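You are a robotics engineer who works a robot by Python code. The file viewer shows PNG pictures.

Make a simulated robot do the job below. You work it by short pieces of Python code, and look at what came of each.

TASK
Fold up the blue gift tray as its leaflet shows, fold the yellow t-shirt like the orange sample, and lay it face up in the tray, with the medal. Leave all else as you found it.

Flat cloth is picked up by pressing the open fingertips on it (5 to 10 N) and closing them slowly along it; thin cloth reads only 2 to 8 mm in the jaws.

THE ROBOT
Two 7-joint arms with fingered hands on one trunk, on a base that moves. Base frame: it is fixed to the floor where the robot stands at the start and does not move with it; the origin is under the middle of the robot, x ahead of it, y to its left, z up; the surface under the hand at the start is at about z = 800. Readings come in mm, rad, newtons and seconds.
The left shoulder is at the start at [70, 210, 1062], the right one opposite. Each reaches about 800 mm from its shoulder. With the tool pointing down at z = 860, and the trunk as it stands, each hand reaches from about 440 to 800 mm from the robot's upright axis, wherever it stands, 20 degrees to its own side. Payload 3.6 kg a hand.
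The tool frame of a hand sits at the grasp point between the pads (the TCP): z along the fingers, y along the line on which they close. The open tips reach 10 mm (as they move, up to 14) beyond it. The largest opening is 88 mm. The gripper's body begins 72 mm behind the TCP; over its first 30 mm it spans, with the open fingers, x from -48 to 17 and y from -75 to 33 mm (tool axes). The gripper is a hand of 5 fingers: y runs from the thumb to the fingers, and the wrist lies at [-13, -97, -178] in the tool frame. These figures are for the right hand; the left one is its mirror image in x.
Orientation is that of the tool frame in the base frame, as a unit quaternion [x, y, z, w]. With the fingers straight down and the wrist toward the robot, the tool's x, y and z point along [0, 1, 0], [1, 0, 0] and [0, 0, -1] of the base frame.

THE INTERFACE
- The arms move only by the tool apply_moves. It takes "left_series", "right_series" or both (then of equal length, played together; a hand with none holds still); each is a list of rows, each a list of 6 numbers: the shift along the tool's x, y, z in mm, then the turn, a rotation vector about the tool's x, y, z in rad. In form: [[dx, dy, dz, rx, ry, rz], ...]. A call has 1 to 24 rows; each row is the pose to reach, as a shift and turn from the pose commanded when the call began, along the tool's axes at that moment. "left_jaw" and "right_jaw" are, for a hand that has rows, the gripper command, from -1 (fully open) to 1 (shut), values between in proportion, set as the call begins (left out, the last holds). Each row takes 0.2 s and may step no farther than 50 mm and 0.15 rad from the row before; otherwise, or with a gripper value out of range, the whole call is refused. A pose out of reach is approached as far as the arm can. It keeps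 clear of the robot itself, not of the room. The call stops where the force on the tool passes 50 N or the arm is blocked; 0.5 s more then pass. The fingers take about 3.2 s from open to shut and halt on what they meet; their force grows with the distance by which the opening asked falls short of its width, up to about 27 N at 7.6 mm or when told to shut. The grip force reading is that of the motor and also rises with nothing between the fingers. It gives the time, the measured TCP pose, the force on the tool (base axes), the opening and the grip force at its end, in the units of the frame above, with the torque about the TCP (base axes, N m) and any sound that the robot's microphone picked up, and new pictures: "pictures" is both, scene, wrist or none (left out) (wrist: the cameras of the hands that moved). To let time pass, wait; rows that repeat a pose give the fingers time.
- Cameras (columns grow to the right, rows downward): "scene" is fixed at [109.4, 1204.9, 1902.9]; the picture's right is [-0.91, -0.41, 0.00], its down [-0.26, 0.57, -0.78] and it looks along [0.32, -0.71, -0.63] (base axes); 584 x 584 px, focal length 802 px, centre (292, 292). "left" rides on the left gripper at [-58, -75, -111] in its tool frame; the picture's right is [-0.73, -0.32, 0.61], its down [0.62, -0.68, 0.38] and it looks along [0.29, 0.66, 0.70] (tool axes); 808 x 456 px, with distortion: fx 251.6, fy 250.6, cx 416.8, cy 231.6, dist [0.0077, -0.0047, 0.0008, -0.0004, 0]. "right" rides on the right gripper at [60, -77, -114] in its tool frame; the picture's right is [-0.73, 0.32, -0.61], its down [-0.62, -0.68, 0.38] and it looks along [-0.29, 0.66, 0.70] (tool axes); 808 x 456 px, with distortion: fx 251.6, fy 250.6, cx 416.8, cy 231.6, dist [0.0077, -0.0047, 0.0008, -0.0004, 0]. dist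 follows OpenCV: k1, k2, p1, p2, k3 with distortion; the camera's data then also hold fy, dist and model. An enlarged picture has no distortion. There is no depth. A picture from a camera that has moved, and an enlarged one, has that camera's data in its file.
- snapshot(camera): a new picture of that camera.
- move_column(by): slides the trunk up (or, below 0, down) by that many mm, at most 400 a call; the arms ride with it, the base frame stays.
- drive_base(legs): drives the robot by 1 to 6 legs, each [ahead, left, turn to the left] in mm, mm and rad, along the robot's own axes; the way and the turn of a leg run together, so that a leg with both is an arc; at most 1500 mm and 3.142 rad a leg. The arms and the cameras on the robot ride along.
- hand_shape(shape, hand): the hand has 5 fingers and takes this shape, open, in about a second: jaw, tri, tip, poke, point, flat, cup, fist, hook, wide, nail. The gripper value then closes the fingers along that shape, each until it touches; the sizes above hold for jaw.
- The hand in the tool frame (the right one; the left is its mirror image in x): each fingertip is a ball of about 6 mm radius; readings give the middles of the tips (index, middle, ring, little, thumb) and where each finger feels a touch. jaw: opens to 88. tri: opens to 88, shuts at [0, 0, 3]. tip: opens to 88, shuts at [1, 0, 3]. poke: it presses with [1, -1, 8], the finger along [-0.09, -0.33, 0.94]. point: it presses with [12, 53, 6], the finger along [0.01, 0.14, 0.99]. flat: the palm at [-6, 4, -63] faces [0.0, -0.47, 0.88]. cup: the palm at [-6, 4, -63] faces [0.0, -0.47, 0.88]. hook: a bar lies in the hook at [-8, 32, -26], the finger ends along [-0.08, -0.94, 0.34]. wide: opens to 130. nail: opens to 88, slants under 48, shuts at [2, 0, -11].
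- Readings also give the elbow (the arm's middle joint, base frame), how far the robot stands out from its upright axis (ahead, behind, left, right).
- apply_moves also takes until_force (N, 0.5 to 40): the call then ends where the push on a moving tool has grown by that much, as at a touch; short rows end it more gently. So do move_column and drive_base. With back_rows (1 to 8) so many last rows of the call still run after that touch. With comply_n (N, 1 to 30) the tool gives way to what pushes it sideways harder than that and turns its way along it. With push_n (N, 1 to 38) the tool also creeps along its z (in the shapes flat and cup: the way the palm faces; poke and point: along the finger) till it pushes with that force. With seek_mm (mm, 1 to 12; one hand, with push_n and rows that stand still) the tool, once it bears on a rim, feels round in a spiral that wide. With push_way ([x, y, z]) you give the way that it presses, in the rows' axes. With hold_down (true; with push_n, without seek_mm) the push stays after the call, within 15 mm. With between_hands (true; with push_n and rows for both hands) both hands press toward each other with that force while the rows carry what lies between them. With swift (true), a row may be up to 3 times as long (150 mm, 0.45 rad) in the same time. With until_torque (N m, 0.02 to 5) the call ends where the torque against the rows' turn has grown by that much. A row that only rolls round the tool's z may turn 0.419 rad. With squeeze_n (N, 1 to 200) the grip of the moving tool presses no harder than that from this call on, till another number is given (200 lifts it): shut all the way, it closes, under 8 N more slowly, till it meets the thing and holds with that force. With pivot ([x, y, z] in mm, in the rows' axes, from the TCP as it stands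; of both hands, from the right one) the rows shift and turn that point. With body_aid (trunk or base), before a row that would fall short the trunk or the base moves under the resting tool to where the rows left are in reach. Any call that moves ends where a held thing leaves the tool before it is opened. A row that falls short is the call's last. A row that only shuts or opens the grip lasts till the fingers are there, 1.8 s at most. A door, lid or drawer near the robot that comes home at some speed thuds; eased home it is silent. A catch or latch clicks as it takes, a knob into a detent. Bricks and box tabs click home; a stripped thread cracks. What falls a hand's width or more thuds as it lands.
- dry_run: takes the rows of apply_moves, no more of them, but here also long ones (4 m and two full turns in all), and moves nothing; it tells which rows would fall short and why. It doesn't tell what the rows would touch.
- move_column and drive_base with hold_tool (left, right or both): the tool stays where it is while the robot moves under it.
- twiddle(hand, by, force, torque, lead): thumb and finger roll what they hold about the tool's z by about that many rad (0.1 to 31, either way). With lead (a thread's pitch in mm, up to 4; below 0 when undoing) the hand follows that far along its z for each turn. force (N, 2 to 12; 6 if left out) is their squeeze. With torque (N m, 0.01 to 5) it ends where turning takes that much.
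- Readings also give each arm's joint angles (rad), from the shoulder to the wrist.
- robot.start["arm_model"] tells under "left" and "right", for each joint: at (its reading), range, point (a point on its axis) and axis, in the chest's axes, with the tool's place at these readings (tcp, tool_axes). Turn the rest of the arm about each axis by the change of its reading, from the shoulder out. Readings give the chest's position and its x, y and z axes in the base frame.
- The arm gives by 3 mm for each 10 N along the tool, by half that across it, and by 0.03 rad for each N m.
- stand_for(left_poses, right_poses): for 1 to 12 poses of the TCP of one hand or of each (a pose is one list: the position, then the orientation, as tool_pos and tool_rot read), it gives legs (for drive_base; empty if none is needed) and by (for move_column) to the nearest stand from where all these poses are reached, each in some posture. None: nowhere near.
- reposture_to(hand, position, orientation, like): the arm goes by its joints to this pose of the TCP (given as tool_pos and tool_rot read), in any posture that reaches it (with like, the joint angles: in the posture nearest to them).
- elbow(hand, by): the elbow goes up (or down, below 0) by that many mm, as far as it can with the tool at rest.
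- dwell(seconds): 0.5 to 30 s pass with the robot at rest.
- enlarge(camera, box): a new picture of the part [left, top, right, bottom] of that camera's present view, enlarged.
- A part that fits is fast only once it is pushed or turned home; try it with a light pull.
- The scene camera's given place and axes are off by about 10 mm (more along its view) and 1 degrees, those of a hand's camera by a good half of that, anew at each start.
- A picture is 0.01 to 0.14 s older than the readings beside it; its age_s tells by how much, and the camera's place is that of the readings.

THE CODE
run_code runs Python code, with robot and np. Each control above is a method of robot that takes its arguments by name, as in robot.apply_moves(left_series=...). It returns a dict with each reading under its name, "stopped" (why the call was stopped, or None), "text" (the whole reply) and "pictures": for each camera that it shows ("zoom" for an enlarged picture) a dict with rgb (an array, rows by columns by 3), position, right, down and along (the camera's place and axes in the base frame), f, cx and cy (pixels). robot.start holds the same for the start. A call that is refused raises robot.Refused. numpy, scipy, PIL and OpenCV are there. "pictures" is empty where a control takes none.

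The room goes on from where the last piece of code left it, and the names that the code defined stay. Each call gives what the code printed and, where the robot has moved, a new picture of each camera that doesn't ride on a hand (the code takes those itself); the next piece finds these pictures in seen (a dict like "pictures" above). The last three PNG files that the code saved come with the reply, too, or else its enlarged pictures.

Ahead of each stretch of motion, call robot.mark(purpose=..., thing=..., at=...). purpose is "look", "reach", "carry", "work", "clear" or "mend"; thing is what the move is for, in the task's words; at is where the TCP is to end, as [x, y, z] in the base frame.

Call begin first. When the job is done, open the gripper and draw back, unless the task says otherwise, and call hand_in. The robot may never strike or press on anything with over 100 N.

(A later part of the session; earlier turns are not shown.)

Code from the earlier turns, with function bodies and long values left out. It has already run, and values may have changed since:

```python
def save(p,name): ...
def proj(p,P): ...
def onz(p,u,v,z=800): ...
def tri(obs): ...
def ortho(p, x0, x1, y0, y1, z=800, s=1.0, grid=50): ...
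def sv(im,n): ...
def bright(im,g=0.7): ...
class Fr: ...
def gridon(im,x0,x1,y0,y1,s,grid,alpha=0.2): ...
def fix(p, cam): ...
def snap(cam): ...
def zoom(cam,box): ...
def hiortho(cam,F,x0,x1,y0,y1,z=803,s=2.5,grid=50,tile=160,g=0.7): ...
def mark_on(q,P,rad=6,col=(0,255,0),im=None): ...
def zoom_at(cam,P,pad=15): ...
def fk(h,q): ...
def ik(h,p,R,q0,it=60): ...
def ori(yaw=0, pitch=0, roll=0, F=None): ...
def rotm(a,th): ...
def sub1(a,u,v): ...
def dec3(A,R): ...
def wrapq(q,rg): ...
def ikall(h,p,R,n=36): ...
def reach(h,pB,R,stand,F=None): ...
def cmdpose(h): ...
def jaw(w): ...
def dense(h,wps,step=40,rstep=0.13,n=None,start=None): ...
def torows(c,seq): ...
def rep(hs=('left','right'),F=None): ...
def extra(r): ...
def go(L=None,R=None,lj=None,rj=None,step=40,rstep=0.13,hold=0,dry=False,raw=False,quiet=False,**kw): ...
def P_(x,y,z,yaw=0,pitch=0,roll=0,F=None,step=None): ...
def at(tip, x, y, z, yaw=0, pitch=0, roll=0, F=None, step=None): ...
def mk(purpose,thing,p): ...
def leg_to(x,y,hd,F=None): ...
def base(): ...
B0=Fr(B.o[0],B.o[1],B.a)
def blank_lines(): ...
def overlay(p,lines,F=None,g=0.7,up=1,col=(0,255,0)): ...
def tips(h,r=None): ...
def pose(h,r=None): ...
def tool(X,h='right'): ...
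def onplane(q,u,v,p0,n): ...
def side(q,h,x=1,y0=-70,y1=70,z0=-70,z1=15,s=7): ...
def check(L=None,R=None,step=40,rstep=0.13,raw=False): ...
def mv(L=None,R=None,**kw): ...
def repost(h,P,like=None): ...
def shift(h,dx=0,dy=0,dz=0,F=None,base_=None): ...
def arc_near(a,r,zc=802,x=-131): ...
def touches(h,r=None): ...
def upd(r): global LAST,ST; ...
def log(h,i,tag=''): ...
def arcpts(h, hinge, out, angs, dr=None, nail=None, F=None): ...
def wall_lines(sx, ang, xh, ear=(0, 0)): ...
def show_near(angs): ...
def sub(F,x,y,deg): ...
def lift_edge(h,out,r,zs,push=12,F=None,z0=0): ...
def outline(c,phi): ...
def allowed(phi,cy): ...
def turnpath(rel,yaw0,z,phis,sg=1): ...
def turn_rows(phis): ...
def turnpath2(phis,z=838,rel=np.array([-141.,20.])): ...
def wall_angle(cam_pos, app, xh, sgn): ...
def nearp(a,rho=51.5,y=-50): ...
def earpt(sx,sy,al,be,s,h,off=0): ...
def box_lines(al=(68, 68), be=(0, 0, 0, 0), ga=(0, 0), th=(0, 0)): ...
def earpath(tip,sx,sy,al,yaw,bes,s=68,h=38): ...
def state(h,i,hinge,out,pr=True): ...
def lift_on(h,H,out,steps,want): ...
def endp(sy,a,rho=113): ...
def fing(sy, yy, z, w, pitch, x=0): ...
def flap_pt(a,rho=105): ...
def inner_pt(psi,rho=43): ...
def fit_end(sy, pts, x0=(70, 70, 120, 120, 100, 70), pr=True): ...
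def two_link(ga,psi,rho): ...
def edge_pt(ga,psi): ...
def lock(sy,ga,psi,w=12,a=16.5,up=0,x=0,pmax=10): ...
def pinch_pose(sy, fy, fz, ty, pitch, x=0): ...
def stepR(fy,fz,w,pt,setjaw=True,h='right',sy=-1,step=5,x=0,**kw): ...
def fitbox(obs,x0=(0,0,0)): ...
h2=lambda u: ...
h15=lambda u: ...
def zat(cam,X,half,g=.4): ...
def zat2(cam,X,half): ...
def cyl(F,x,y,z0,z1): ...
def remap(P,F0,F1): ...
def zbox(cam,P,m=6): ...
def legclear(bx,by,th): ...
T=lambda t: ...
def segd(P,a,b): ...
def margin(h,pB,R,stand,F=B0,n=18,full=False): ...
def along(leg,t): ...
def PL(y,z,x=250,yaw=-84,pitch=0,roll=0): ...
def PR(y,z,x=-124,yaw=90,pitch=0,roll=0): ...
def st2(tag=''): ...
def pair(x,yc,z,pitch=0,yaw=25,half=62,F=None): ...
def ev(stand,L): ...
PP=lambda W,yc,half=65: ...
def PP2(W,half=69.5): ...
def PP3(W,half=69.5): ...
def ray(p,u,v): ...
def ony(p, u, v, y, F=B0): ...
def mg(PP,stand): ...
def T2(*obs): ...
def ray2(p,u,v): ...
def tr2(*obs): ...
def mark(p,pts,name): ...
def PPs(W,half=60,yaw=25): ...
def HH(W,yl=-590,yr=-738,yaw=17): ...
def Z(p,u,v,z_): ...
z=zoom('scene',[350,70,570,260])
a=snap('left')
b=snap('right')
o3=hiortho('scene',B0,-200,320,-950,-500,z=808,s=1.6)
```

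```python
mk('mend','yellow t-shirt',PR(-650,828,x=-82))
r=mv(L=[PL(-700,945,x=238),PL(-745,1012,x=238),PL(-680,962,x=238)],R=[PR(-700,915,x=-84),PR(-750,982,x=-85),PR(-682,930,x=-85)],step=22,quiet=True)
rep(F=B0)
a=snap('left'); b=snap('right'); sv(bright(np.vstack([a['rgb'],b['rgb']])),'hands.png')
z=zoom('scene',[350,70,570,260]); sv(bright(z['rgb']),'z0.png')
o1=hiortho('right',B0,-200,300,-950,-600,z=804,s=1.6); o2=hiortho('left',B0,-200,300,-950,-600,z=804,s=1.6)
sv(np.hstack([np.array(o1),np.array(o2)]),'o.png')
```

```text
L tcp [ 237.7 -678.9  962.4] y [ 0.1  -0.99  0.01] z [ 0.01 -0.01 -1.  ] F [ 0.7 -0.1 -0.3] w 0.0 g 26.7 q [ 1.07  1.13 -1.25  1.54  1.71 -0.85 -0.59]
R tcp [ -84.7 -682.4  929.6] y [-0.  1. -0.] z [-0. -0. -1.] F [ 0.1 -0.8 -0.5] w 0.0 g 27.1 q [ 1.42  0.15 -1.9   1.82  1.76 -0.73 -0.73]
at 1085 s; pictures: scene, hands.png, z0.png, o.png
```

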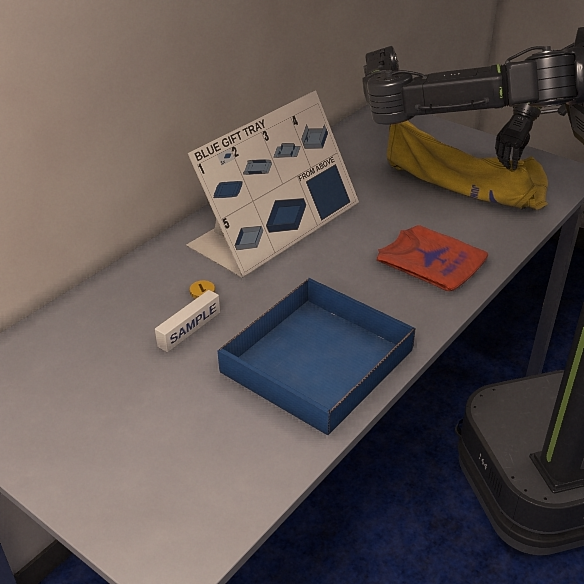

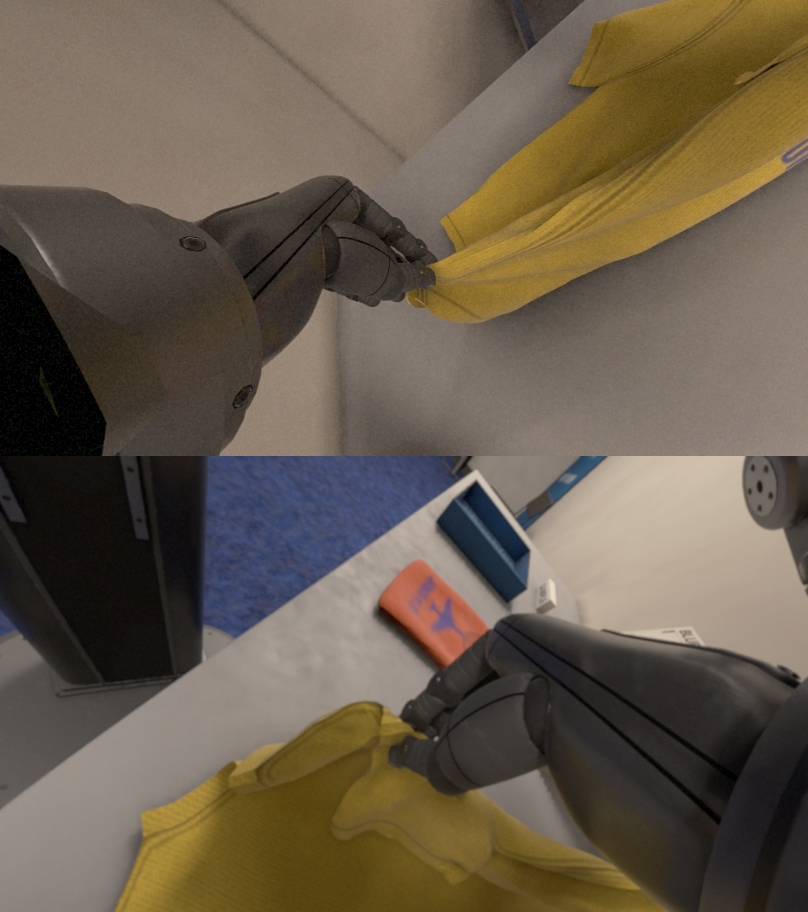

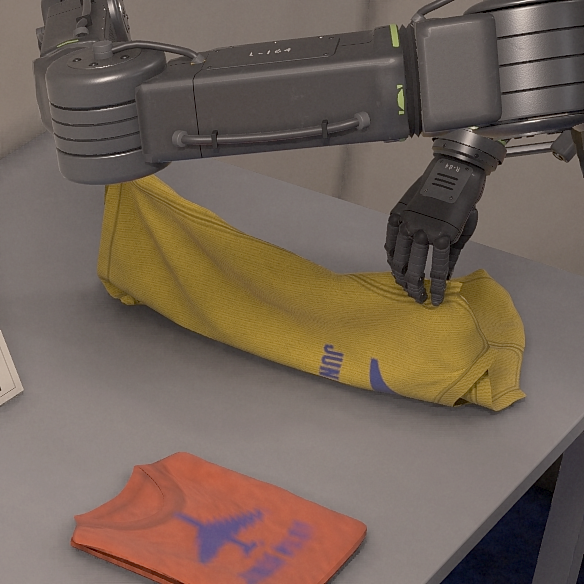

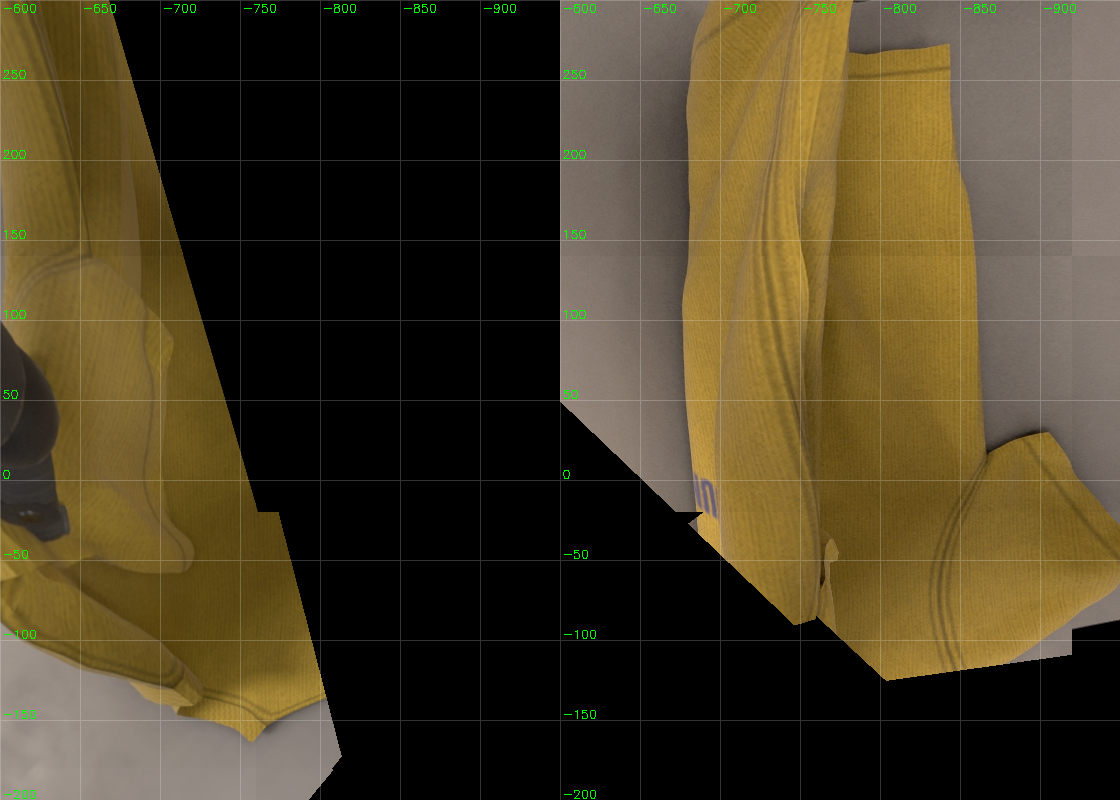

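```python
for st in ([-388,-603,-37,1257],[-388,-603,-37,1340],[-388,-603,-37,1390]):
    print(st,[[float(v) for v in mg((PL(yl,zl_,x=xl),PR(yr,zr_,x=xr)),st)] for (xl,yl,zl_,xr,yr,zr_) in [(248,-835,812,-45,-930,812),(248,-530,1195,-48,-530,1272),(248,-700,1025,-48,-700,1100),(248,-875,860,-48,-875,935)]])
r=mv(L=[PL(-630,900,x=238),PL(-585,835,x=238)],R=[PR(-640,878,x=-85),PR(-605,832,x=-85)],step=22,quiet=True)
mk('reach','yellow t-shirt',PR(-930,812,x=-45))
go(L=[PL(-585,835-i,x=238) for i in range(4)]+[PL(-587,838,x=238),PL(-592,855,x=238)],R=[PR(-605,832-i,x=-85) for i in range(4)]+[PR(-607,836,x=-85),PR(-612,855,x=-85)],raw=True,lj=jaw(44),rj=jaw(44),quiet=True)
r=mv(L=[PL(-640,895,x=240),PL(-790,895,x=246),PL(-833,865,x=248)],R=[PR(-670,895,x=-78),PR(-880,895,x=-52),PR(-928,865,x=-45)],step=38,quiet=True)
rep(F=B0)
a=snap('left'); b=snap('right'); sv(bright(np.vstack([a['rgb'],b['rgb']])),'hands.png')
o1=hiortho('right',B0,-180,70,-1000,-750,z=804,s=2.4); o2=hiortho('left',B0,60,310,-950,-700,z=804,s=2.4)
sv(np.hstack([np.array(o1),np.array(o2)]),'o.png')
```

```text
[-388, -603, -37, 1257] [[0.28, 0.37], [0.29, 0.13], [0.62, 0.5], [0.29, 0.39]]
[-388, -603, -37, 1340] [[-1.0, 0.24], [0.34, 0.12], [0.71, 0.54], [-1.0, 0.43]]
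[-388, -603, -37, 1390] [[-1.0, -1.0], [0.36, 0.11], [0.76, 0.52], [-1.0, 0.43]]
L tcp [ 247.8 -833.3  865.7] y [ 0.1  -0.99 -0.  ] z [ 0.01  0.   -1.  ] F [ 0.9  0.4 -0.5] w 43.9 g 0.1 q [ 1.06  0.55 -1.29  0.91  1.63 -0.76 -0.7 ]
R tcp [ -45.9 -927.4  865.7] y [-0.  1. -0.] z [ 0.01 -0.   -1.  ] F [ 0.6 -0.  -0.9] w 43.9 g 0.0 q [ 1.12  0.45 -1.54  1.28  1.9  -1.21 -1.57]
at 1092 s; pictures: scene, hands.png, o.png
```

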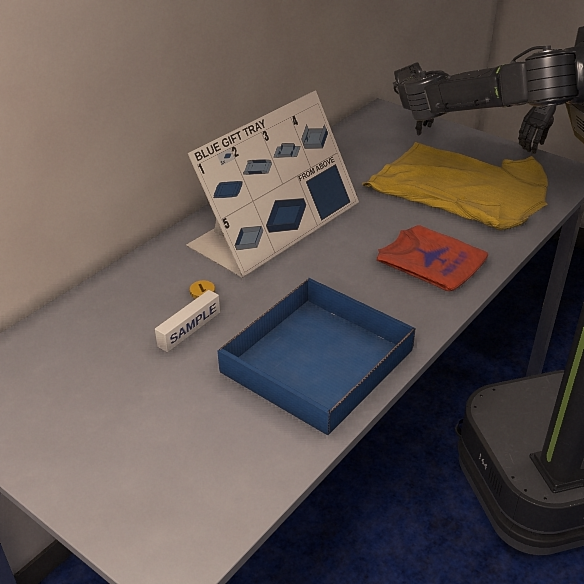

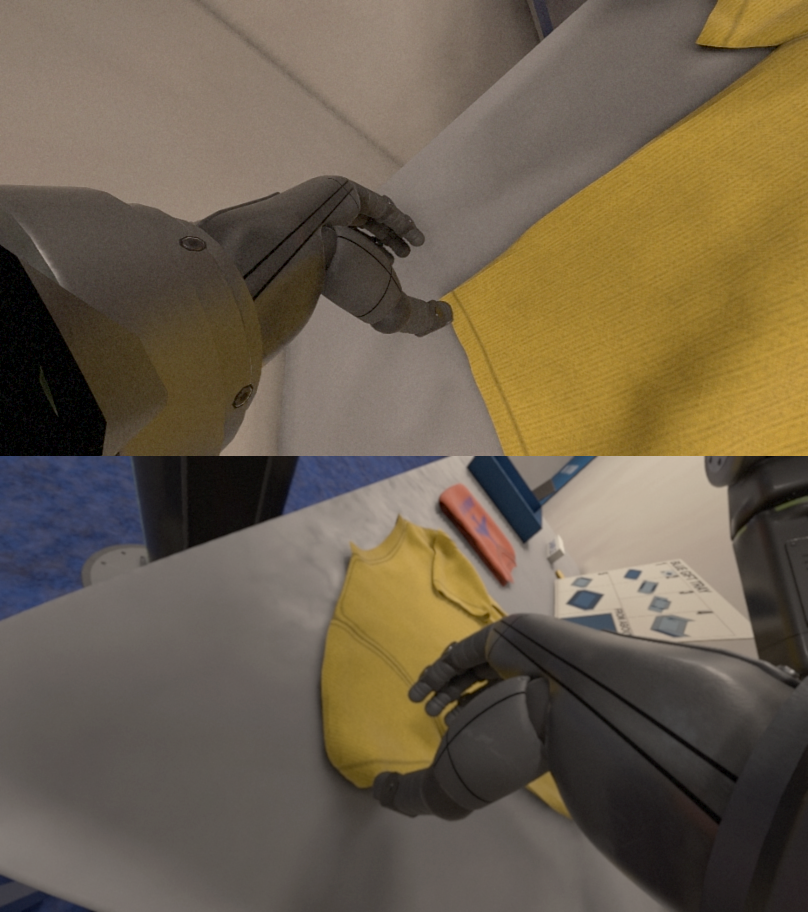

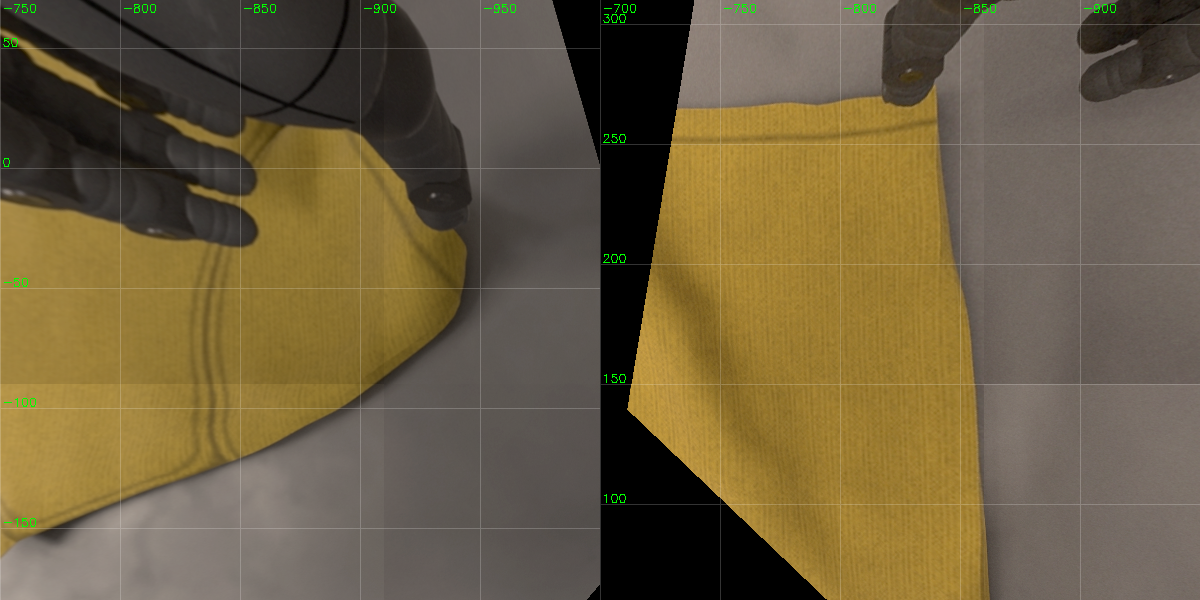

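```python
r=mv(L=[PL(-832,815,x=248)],R=[PR(-927,815,x=-48)],step=25,quiet=True)
go(L=[pose('left')]*5,R=[pose('right')]*5,raw=True,push_n=7,quiet=True)
go(L=[pose('left')]*9,R=[pose('right')]*9,raw=True,push_n=7,lj=1,rj=1,quiet=True)
rep(F=B0)
a=snap('left'); b=snap('right'); sv(bright(np.vstack([a['rgb'],b['rgb']])),'h0.png')
Lw=[PL(-790,900,x=248),PL(-660,1060,x=248),PL(-535,1185,x=248)]; Rw=[PR(-850,945,x=-49),PR(-665,1135,x=-49),PR(-535,1265,x=-48)]
ok=check(L=Lw,R=Rw,step=45); print(ok)
if ok[0] and LAST['left_grip_force']>15 and LAST['right_grip_force']>15:
    mk('work','yellow t-shirt',Rw[-1])
    r=mv(L=Lw,R=Rw,step=30,quiet=True)
    rep(F=B0)
    a=snap('left'); b=snap('right'); sv(bright(np.vstack([a['rgb'],b['rgb']])),'hands.png')
    z=zoom('scene',[330,0,584,254]); sv(bright(z['rgb']),'z.png')
```

```text
L tcp [ 248.5 -831.8  811.1] y [ 0.11 -0.99  0.  ] z [ 0. -0. -1.] F [-1.1  1.6  8.8] w 0.0 g 27.1 q [ 0.99  0.4  -1.2   0.61  1.71 -0.74 -0.96]
R tcp [ -47.9 -927.6  810.5] y [-0.  1.  0.] z [-0.  0. -1.] F [ 2.  -0.7  6. ] w 0.0 g 26.6 q [ 1.03  0.37 -1.53  1.09  1.88 -1.2  -1.7 ]
(True, 'every row is in reach')
L tcp [ 248.1 -534.6 1184.5] y [ 0.11 -0.99  0.  ] z [ 0.  0. -1.] F [ 0.9 -0.1 -0.3] w 0.0 g 26.8 q [ 1.65  1.45 -1.32  1.55  1.99 -1.4  -0.69]
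R tcp [ -44.9 -534.5 1264.7] y [ 0.01  1.   -0.  ] z [-0. -0. -1.] F [ 1.1 -0.2 -1.2] w 0.0 g 27.7 q [ 2.11 -0.27 -1.43  1.39  2.41 -1.08 -0.56]
at 1108 s; pictures: scene, h0.png, hands.png, z.png
```

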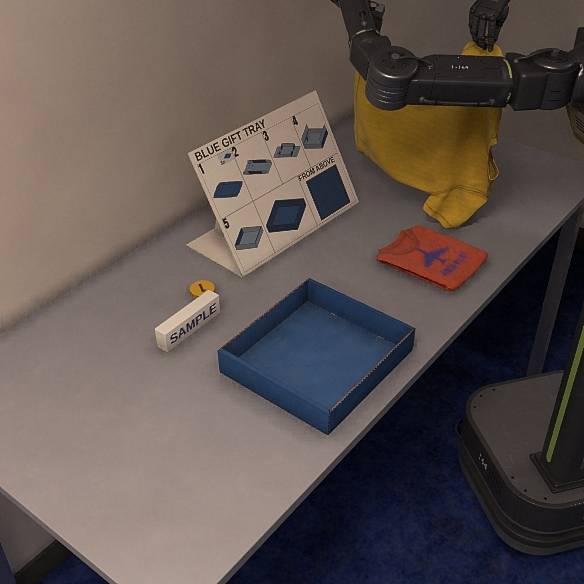

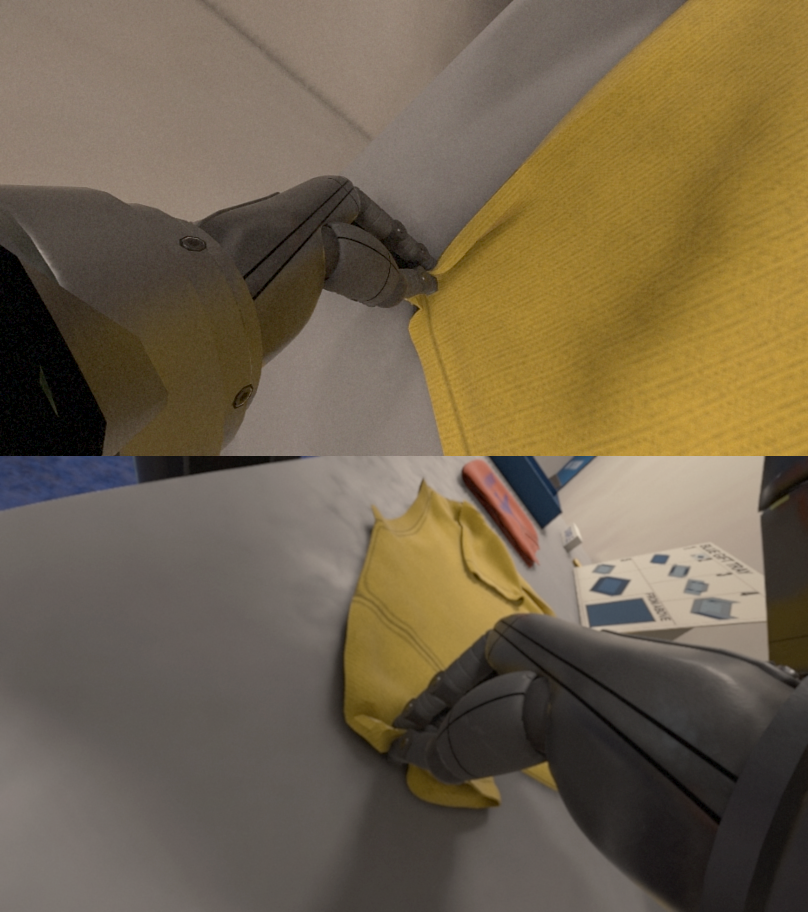

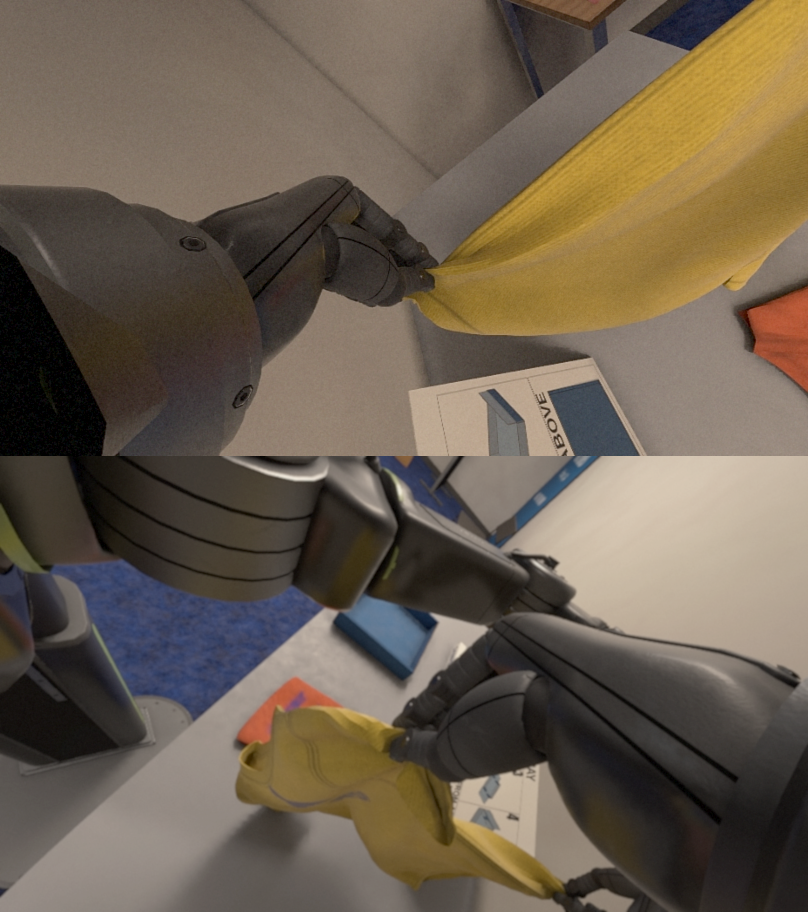

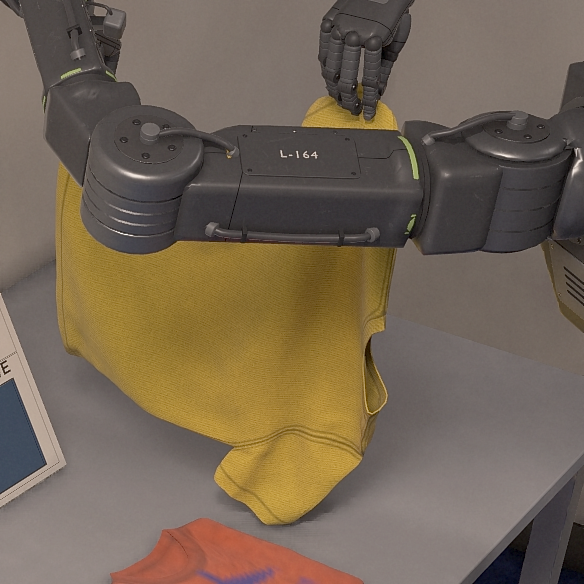

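```python
mk('work','yellow t-shirt',PR(-892,935,x=-50))
r=mv(L=[PL(-575,1158,x=250),PL(-890,857,x=251)],R=[PR(-575,1238,x=-50),PR(-890,935,x=-50)],step=25,quiet=True)
rep(F=B0)
a=snap('left'); b=snap('right'); sv(bright(np.vstack([a['rgb'],b['rgb']])),'hands.png')
z=zoom('scene',[350,70,584,260]); sv(bright(z['rgb']),'z0.png')
o3=hiortho('scene',B0,-200,320,-950,-480,z=805,s=1.6); sv(o3,'o.png')
```

```text
L tcp [ 249.  -890.   855.9] y [ 0.1 -1.   0. ] z [-0. -0. -1.] F [1.1 0.1 0.7] w 0.0 g 26.9 q [ 1.15  0.25 -1.4   0.44  1.88 -0.76 -0.94]
R tcp [ -48.4 -889.3  933.7] y [0. 1. 0.] z [ 0.  0. -1.] F [ 0.7 -0.1 -0.4] w 0.0 g 27.0 q [ 1.43  0.47 -1.83  1.52  2.14 -1.04 -1.43]
at 1126 s; pictures: scene, hands.png, z0.png, o.png
```

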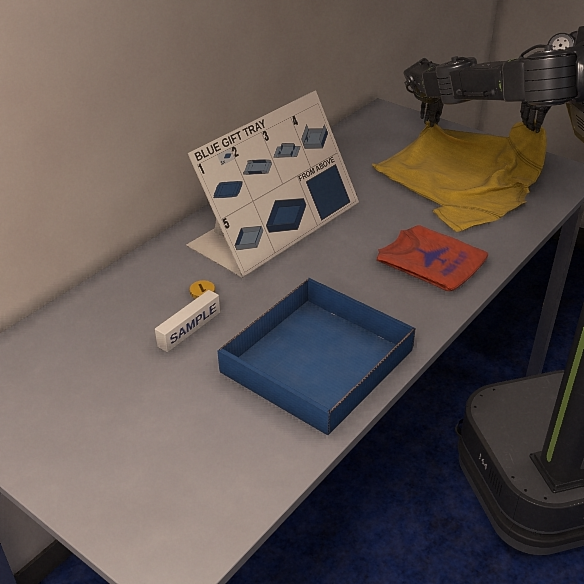

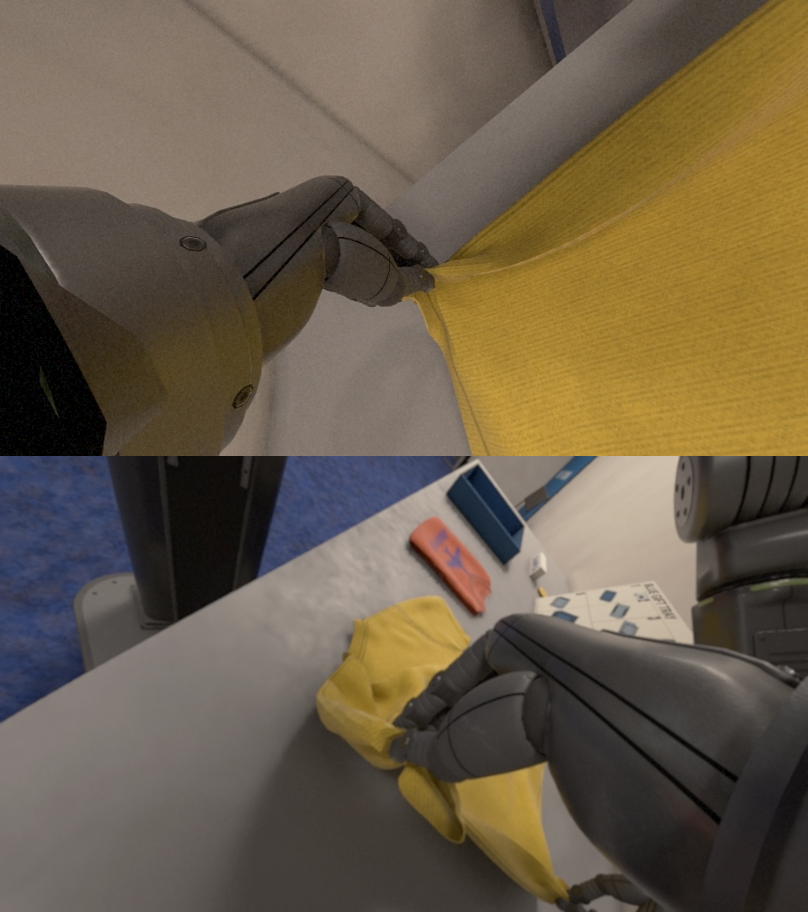

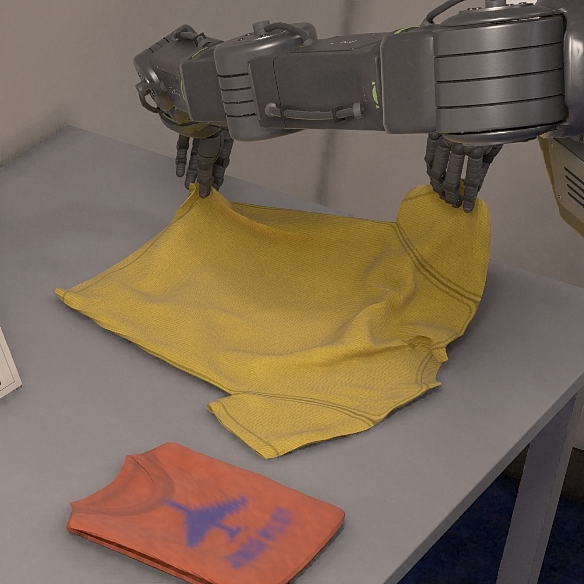

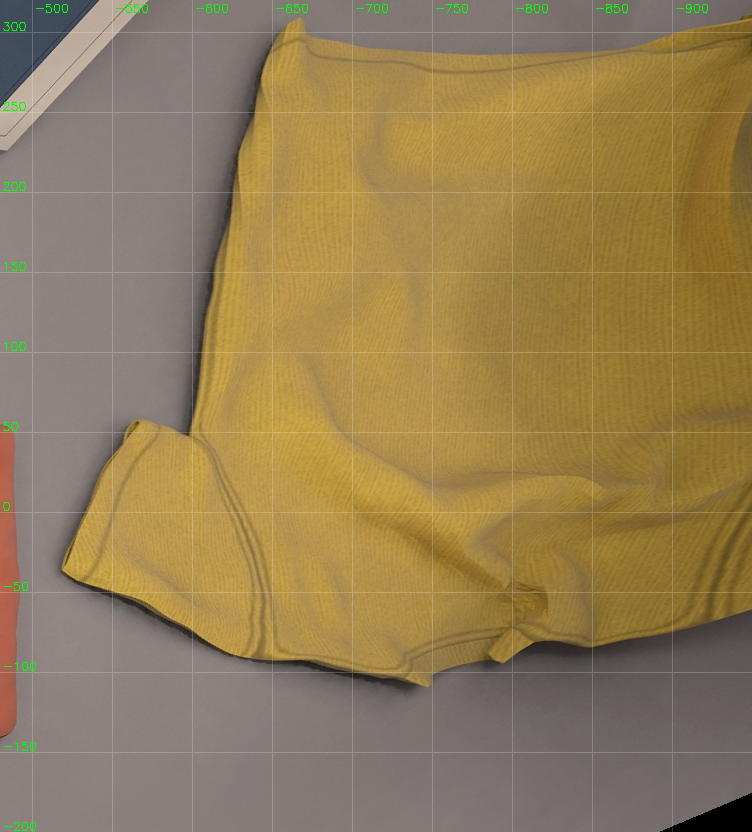

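```python
Lw=[PL(-910,842,x=228),PL(-928,826,x=205)]; Rw=[PR(-945,880,x=-75),PR(-990,828,x=-100)]
ok=check(L=Lw,R=Rw,step=14); print(ok)
if ok[0]:
    r=mv(L=Lw,R=Rw,step=14,quiet=True)
    rep(F=B0)
    a=snap('left'); b=snap('right'); sv(bright(np.vstack([a['rgb'],b['rgb']])),'hands.png')
    z=zoom('scene',[350,70,584,260]); sv(bright(z['rgb']),'z0.png')
    o3=hiortho('scene',B0,-200,320,-1030,-480,z=805,s=1.6); sv(o3,'o.png')
```

```text
(True, 'every row is in reach')
L tcp [ 204.9 -928.   826.4] y [ 0.11 -0.99 -0.  ] z [-0.  0. -1.] F [0.8 0.3 0.2] w 0.0 g 26.5 q [ 1.11  0.16 -1.43  0.44  1.81 -0.67 -0.83]
R tcp [-100.6 -989.9  828.4] y [-0.  1. -0.] z [-0. -0. -1.] F [ 1.  -0.  -0.4] w 0.0 g 27.0 q [ 1.22  0.58 -1.83  1.24  2.14 -1.1  -1.82]
at 1145 s; pictures: scene, hands.png, z0.png, o.png
```

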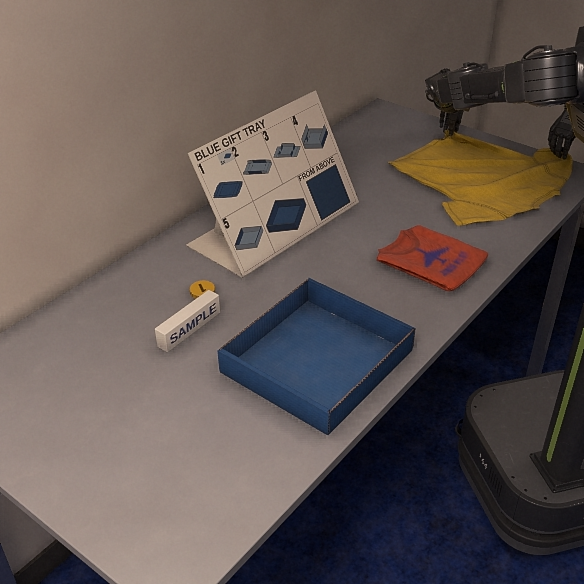

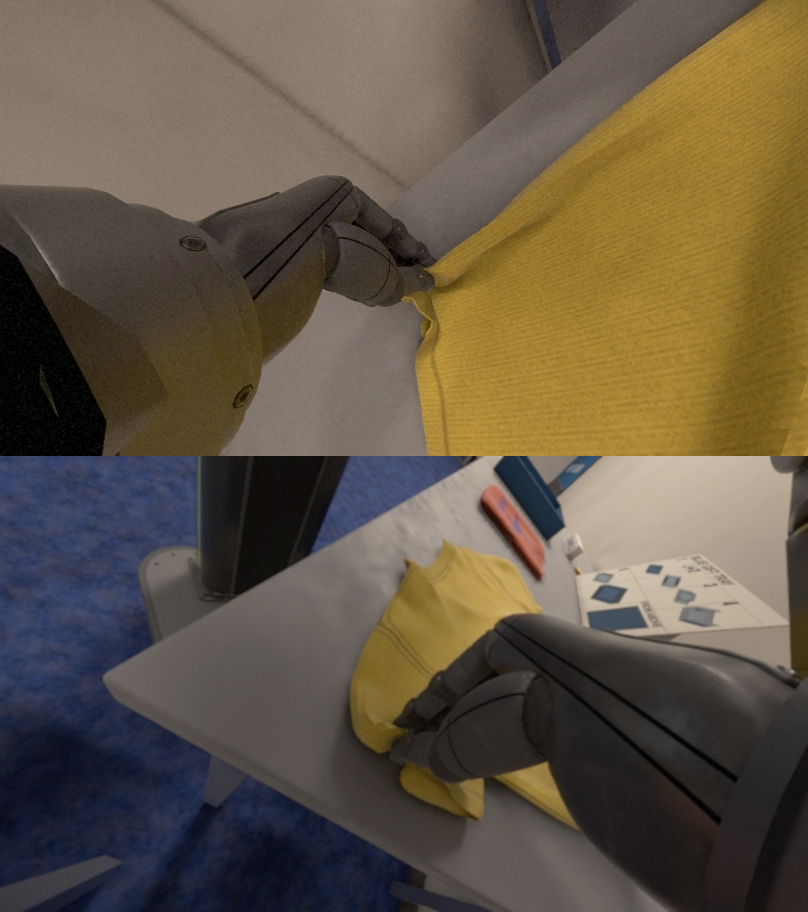

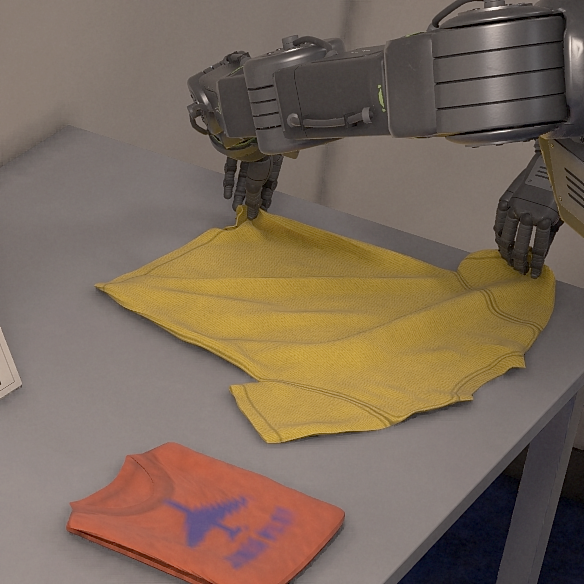

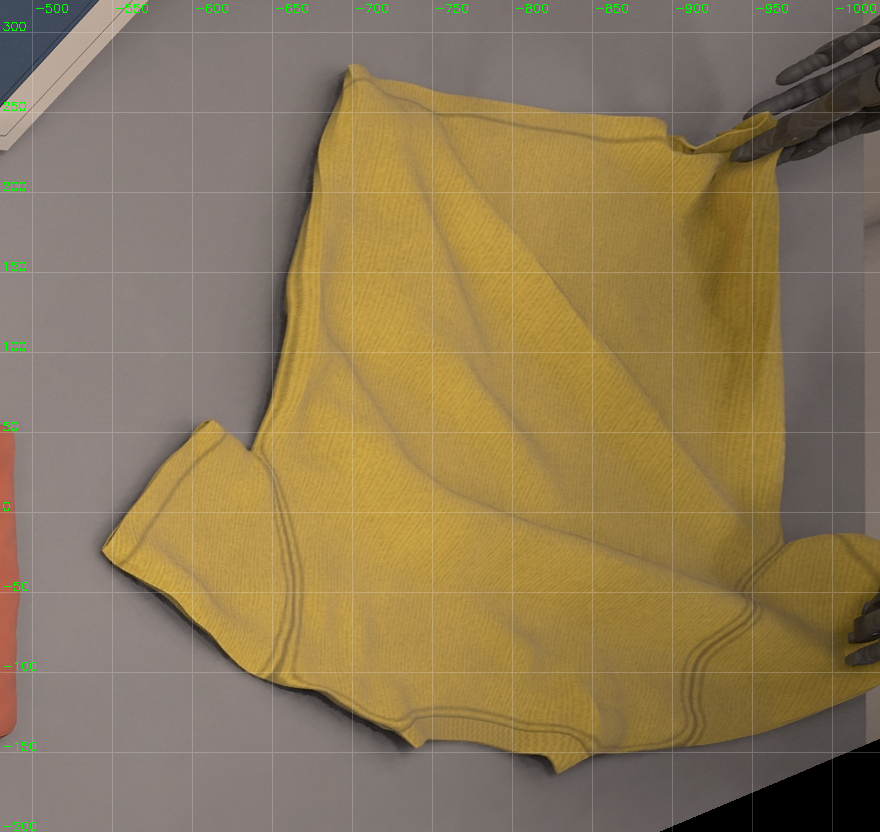

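```python
r=robot.move_column(by=-65,hold_tool='both'); upd(r); print(r['stopped'],r['chest position'],r['text'][-40:])
Lw=[PL(-972,824,x=201)]; Rw=[PR(-982,826,x=-100)]
ok=check(L=Lw,R=Rw,step=12); print(ok)
if ok[0]:
    r=mv(L=Lw,R=Rw,step=12,quiet=True)
rep(F=B0)
z=zoom('scene',[350,70,584,260]); sv(bright(z['rgb']),'z0.png')
o3=hiortho('scene',B0,-200,320,-1030,-480,z=805,s=1.6); sv(o3,'o.png')
```

```text
None [35.1, -414.3, 1191.0]  0.6231, 0.0002], [0.002, -0.0029, 1.0]]
(True, 'every row is in reach')
L tcp [ 202.1 -973.4  822.8] y [ 0.1  -0.99 -0.  ] z [ 0.  0. -1.] F [-0.   0.4  0.5] w 0.0 g 27.1 q [ 1.24  0.03 -1.47  0.31  1.84 -0.75 -0.79]
R tcp [-100.3 -982.6  825.4] y [0. 1. 0.] z [ 0.  0. -1.] F [ 0.3 -0.2 -0.7] w 0.0 g 27.0 q [ 1.35  0.66 -1.84  1.43  2.16 -1.13 -1.7 ]
at 1161 s; pictures: scene, z0.png, o.png
```

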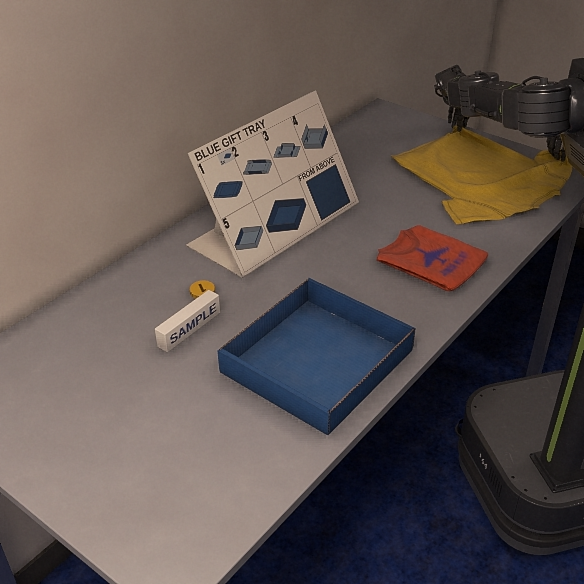

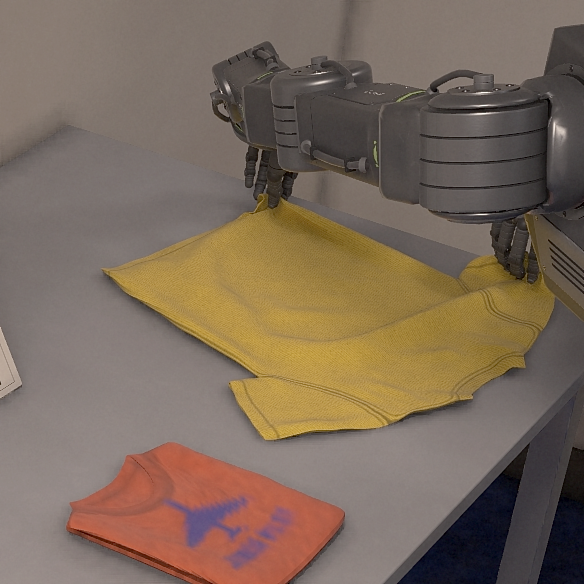

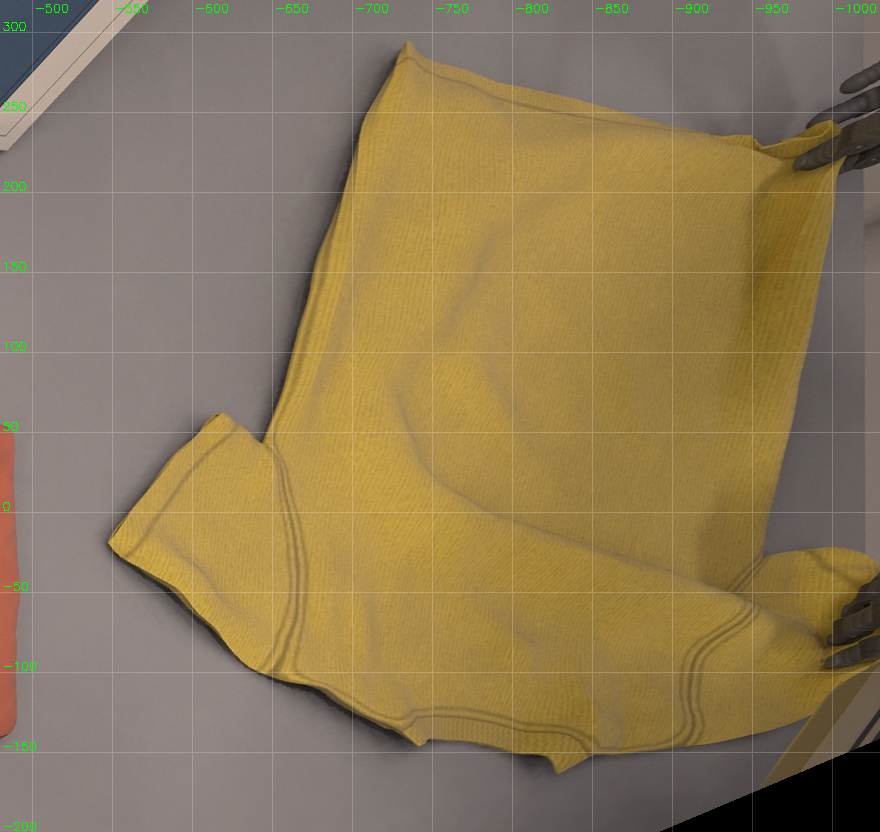

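```python
mk('work','yellow t-shirt',PR(-773,828,x=-51))
Lw=[PL(-968,838,x=210),PL(-950,852,x=219,pitch=-5),PL(-928,846,x=226,pitch=-12),PL(-906,828,x=231,pitch=-18)]
Rw=[PR(-955,880,x=-88),PR(-890,915,x=-72),PR(-815,890,x=-58),PR(-773,830,x=-51)]
ok=check(L=Lw,R=Rw,step=18); print(ok)
if ok[0]:
    r=mv(L=Lw,R=Rw,step=18,quiet=True)
rep(F=B0)
a=snap('left'); b=snap('right'); sv(bright(np.vstack([a['rgb'],b['rgb']])),'hands.png')
z=zoom('scene',[350,70,584,260]); sv(bright(z['rgb']),'z0.png')
o1=hiortho('right',B0,-200,320,-1030,-680,z=810,s=1.6); o2=hiortho('left',B0,-200,320,-1030,-680,z=810,s=1.6)
sv(np.hstack([np.array(o1),np.array(o2)]),'o.png')
```

```text
(True, 'every row is in reach')
L tcp [ 231.  -904.6  828.5] y [ 0.1  -0.95  0.31] z [ 0.04 -0.31 -0.95] F [ 0.3  0.7 -0.1] w 0.0 g 27.2 q [ 1.03  0.5  -1.28  0.94  1.91 -0.5  -0.91]
R tcp [ -51.5 -772.7  829.9] y [0. 1. 0.] z [-0.  0. -1.] F [ 0.8 -0.7 -0.6] w 0.0 g 26.8 q [ 1.37  0.26 -1.91  1.6   1.99 -0.82 -1.16]
at 1177 s; pictures: scene, hands.png, z0.png, o.png
```

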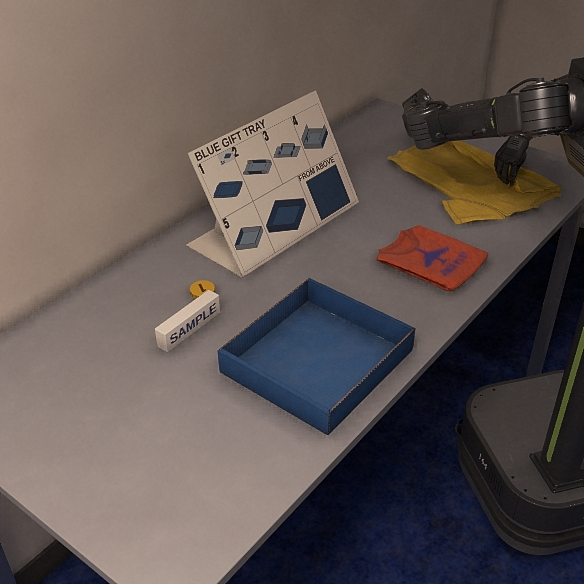

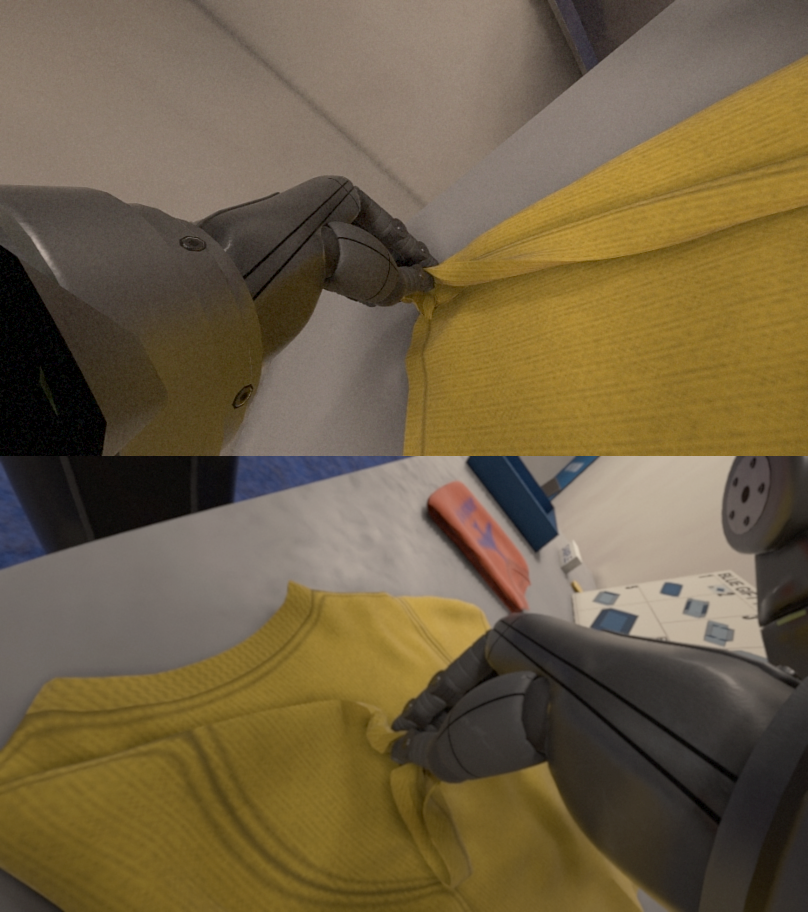

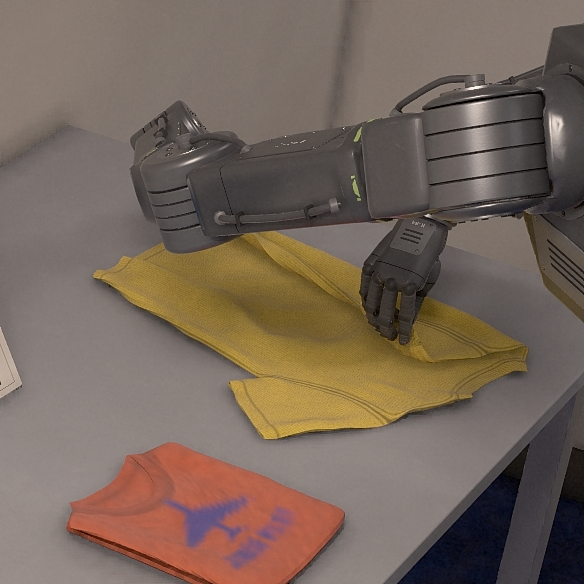

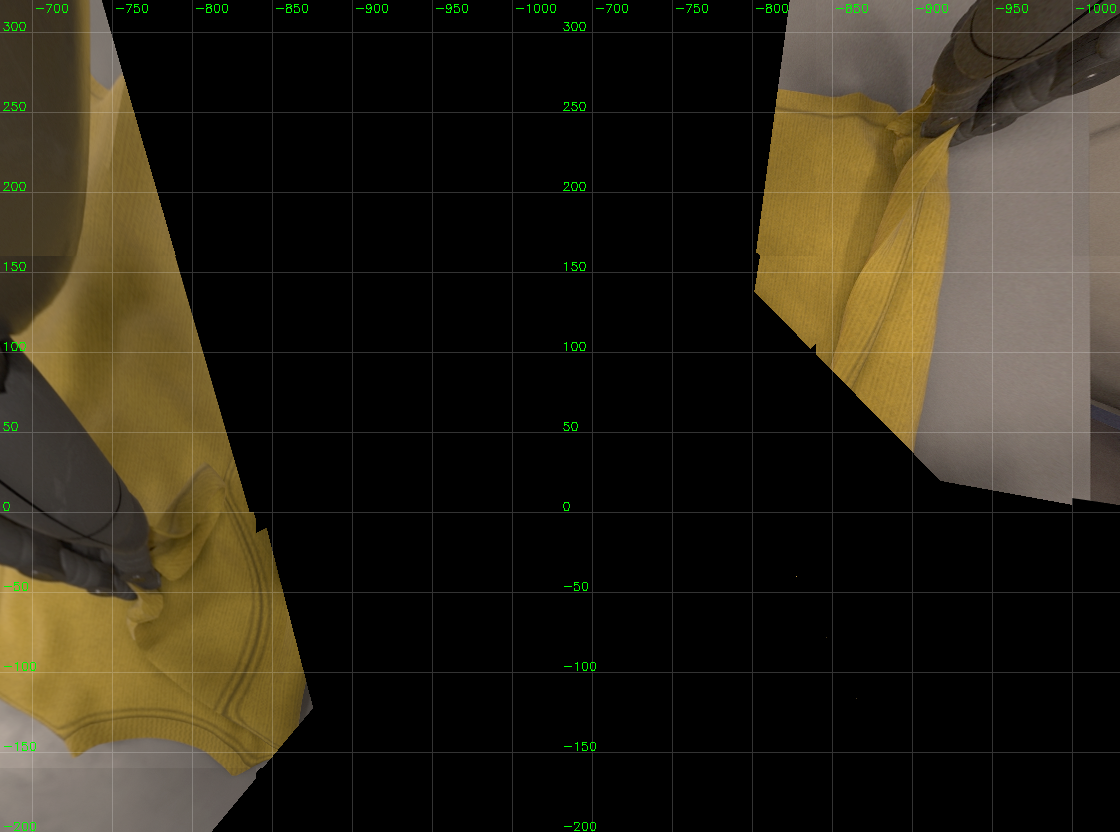

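```python
o3=hiortho('scene',B0,-200,320,-1030,-480,z=805,s=1.6); sv(o3,'o.png')
zl=zoom('left',[370,200,600,380]); sv(bright(zl['rgb']),'zl.png')
```

```text
at 1191 s; pictures: o.png, zl.png
```

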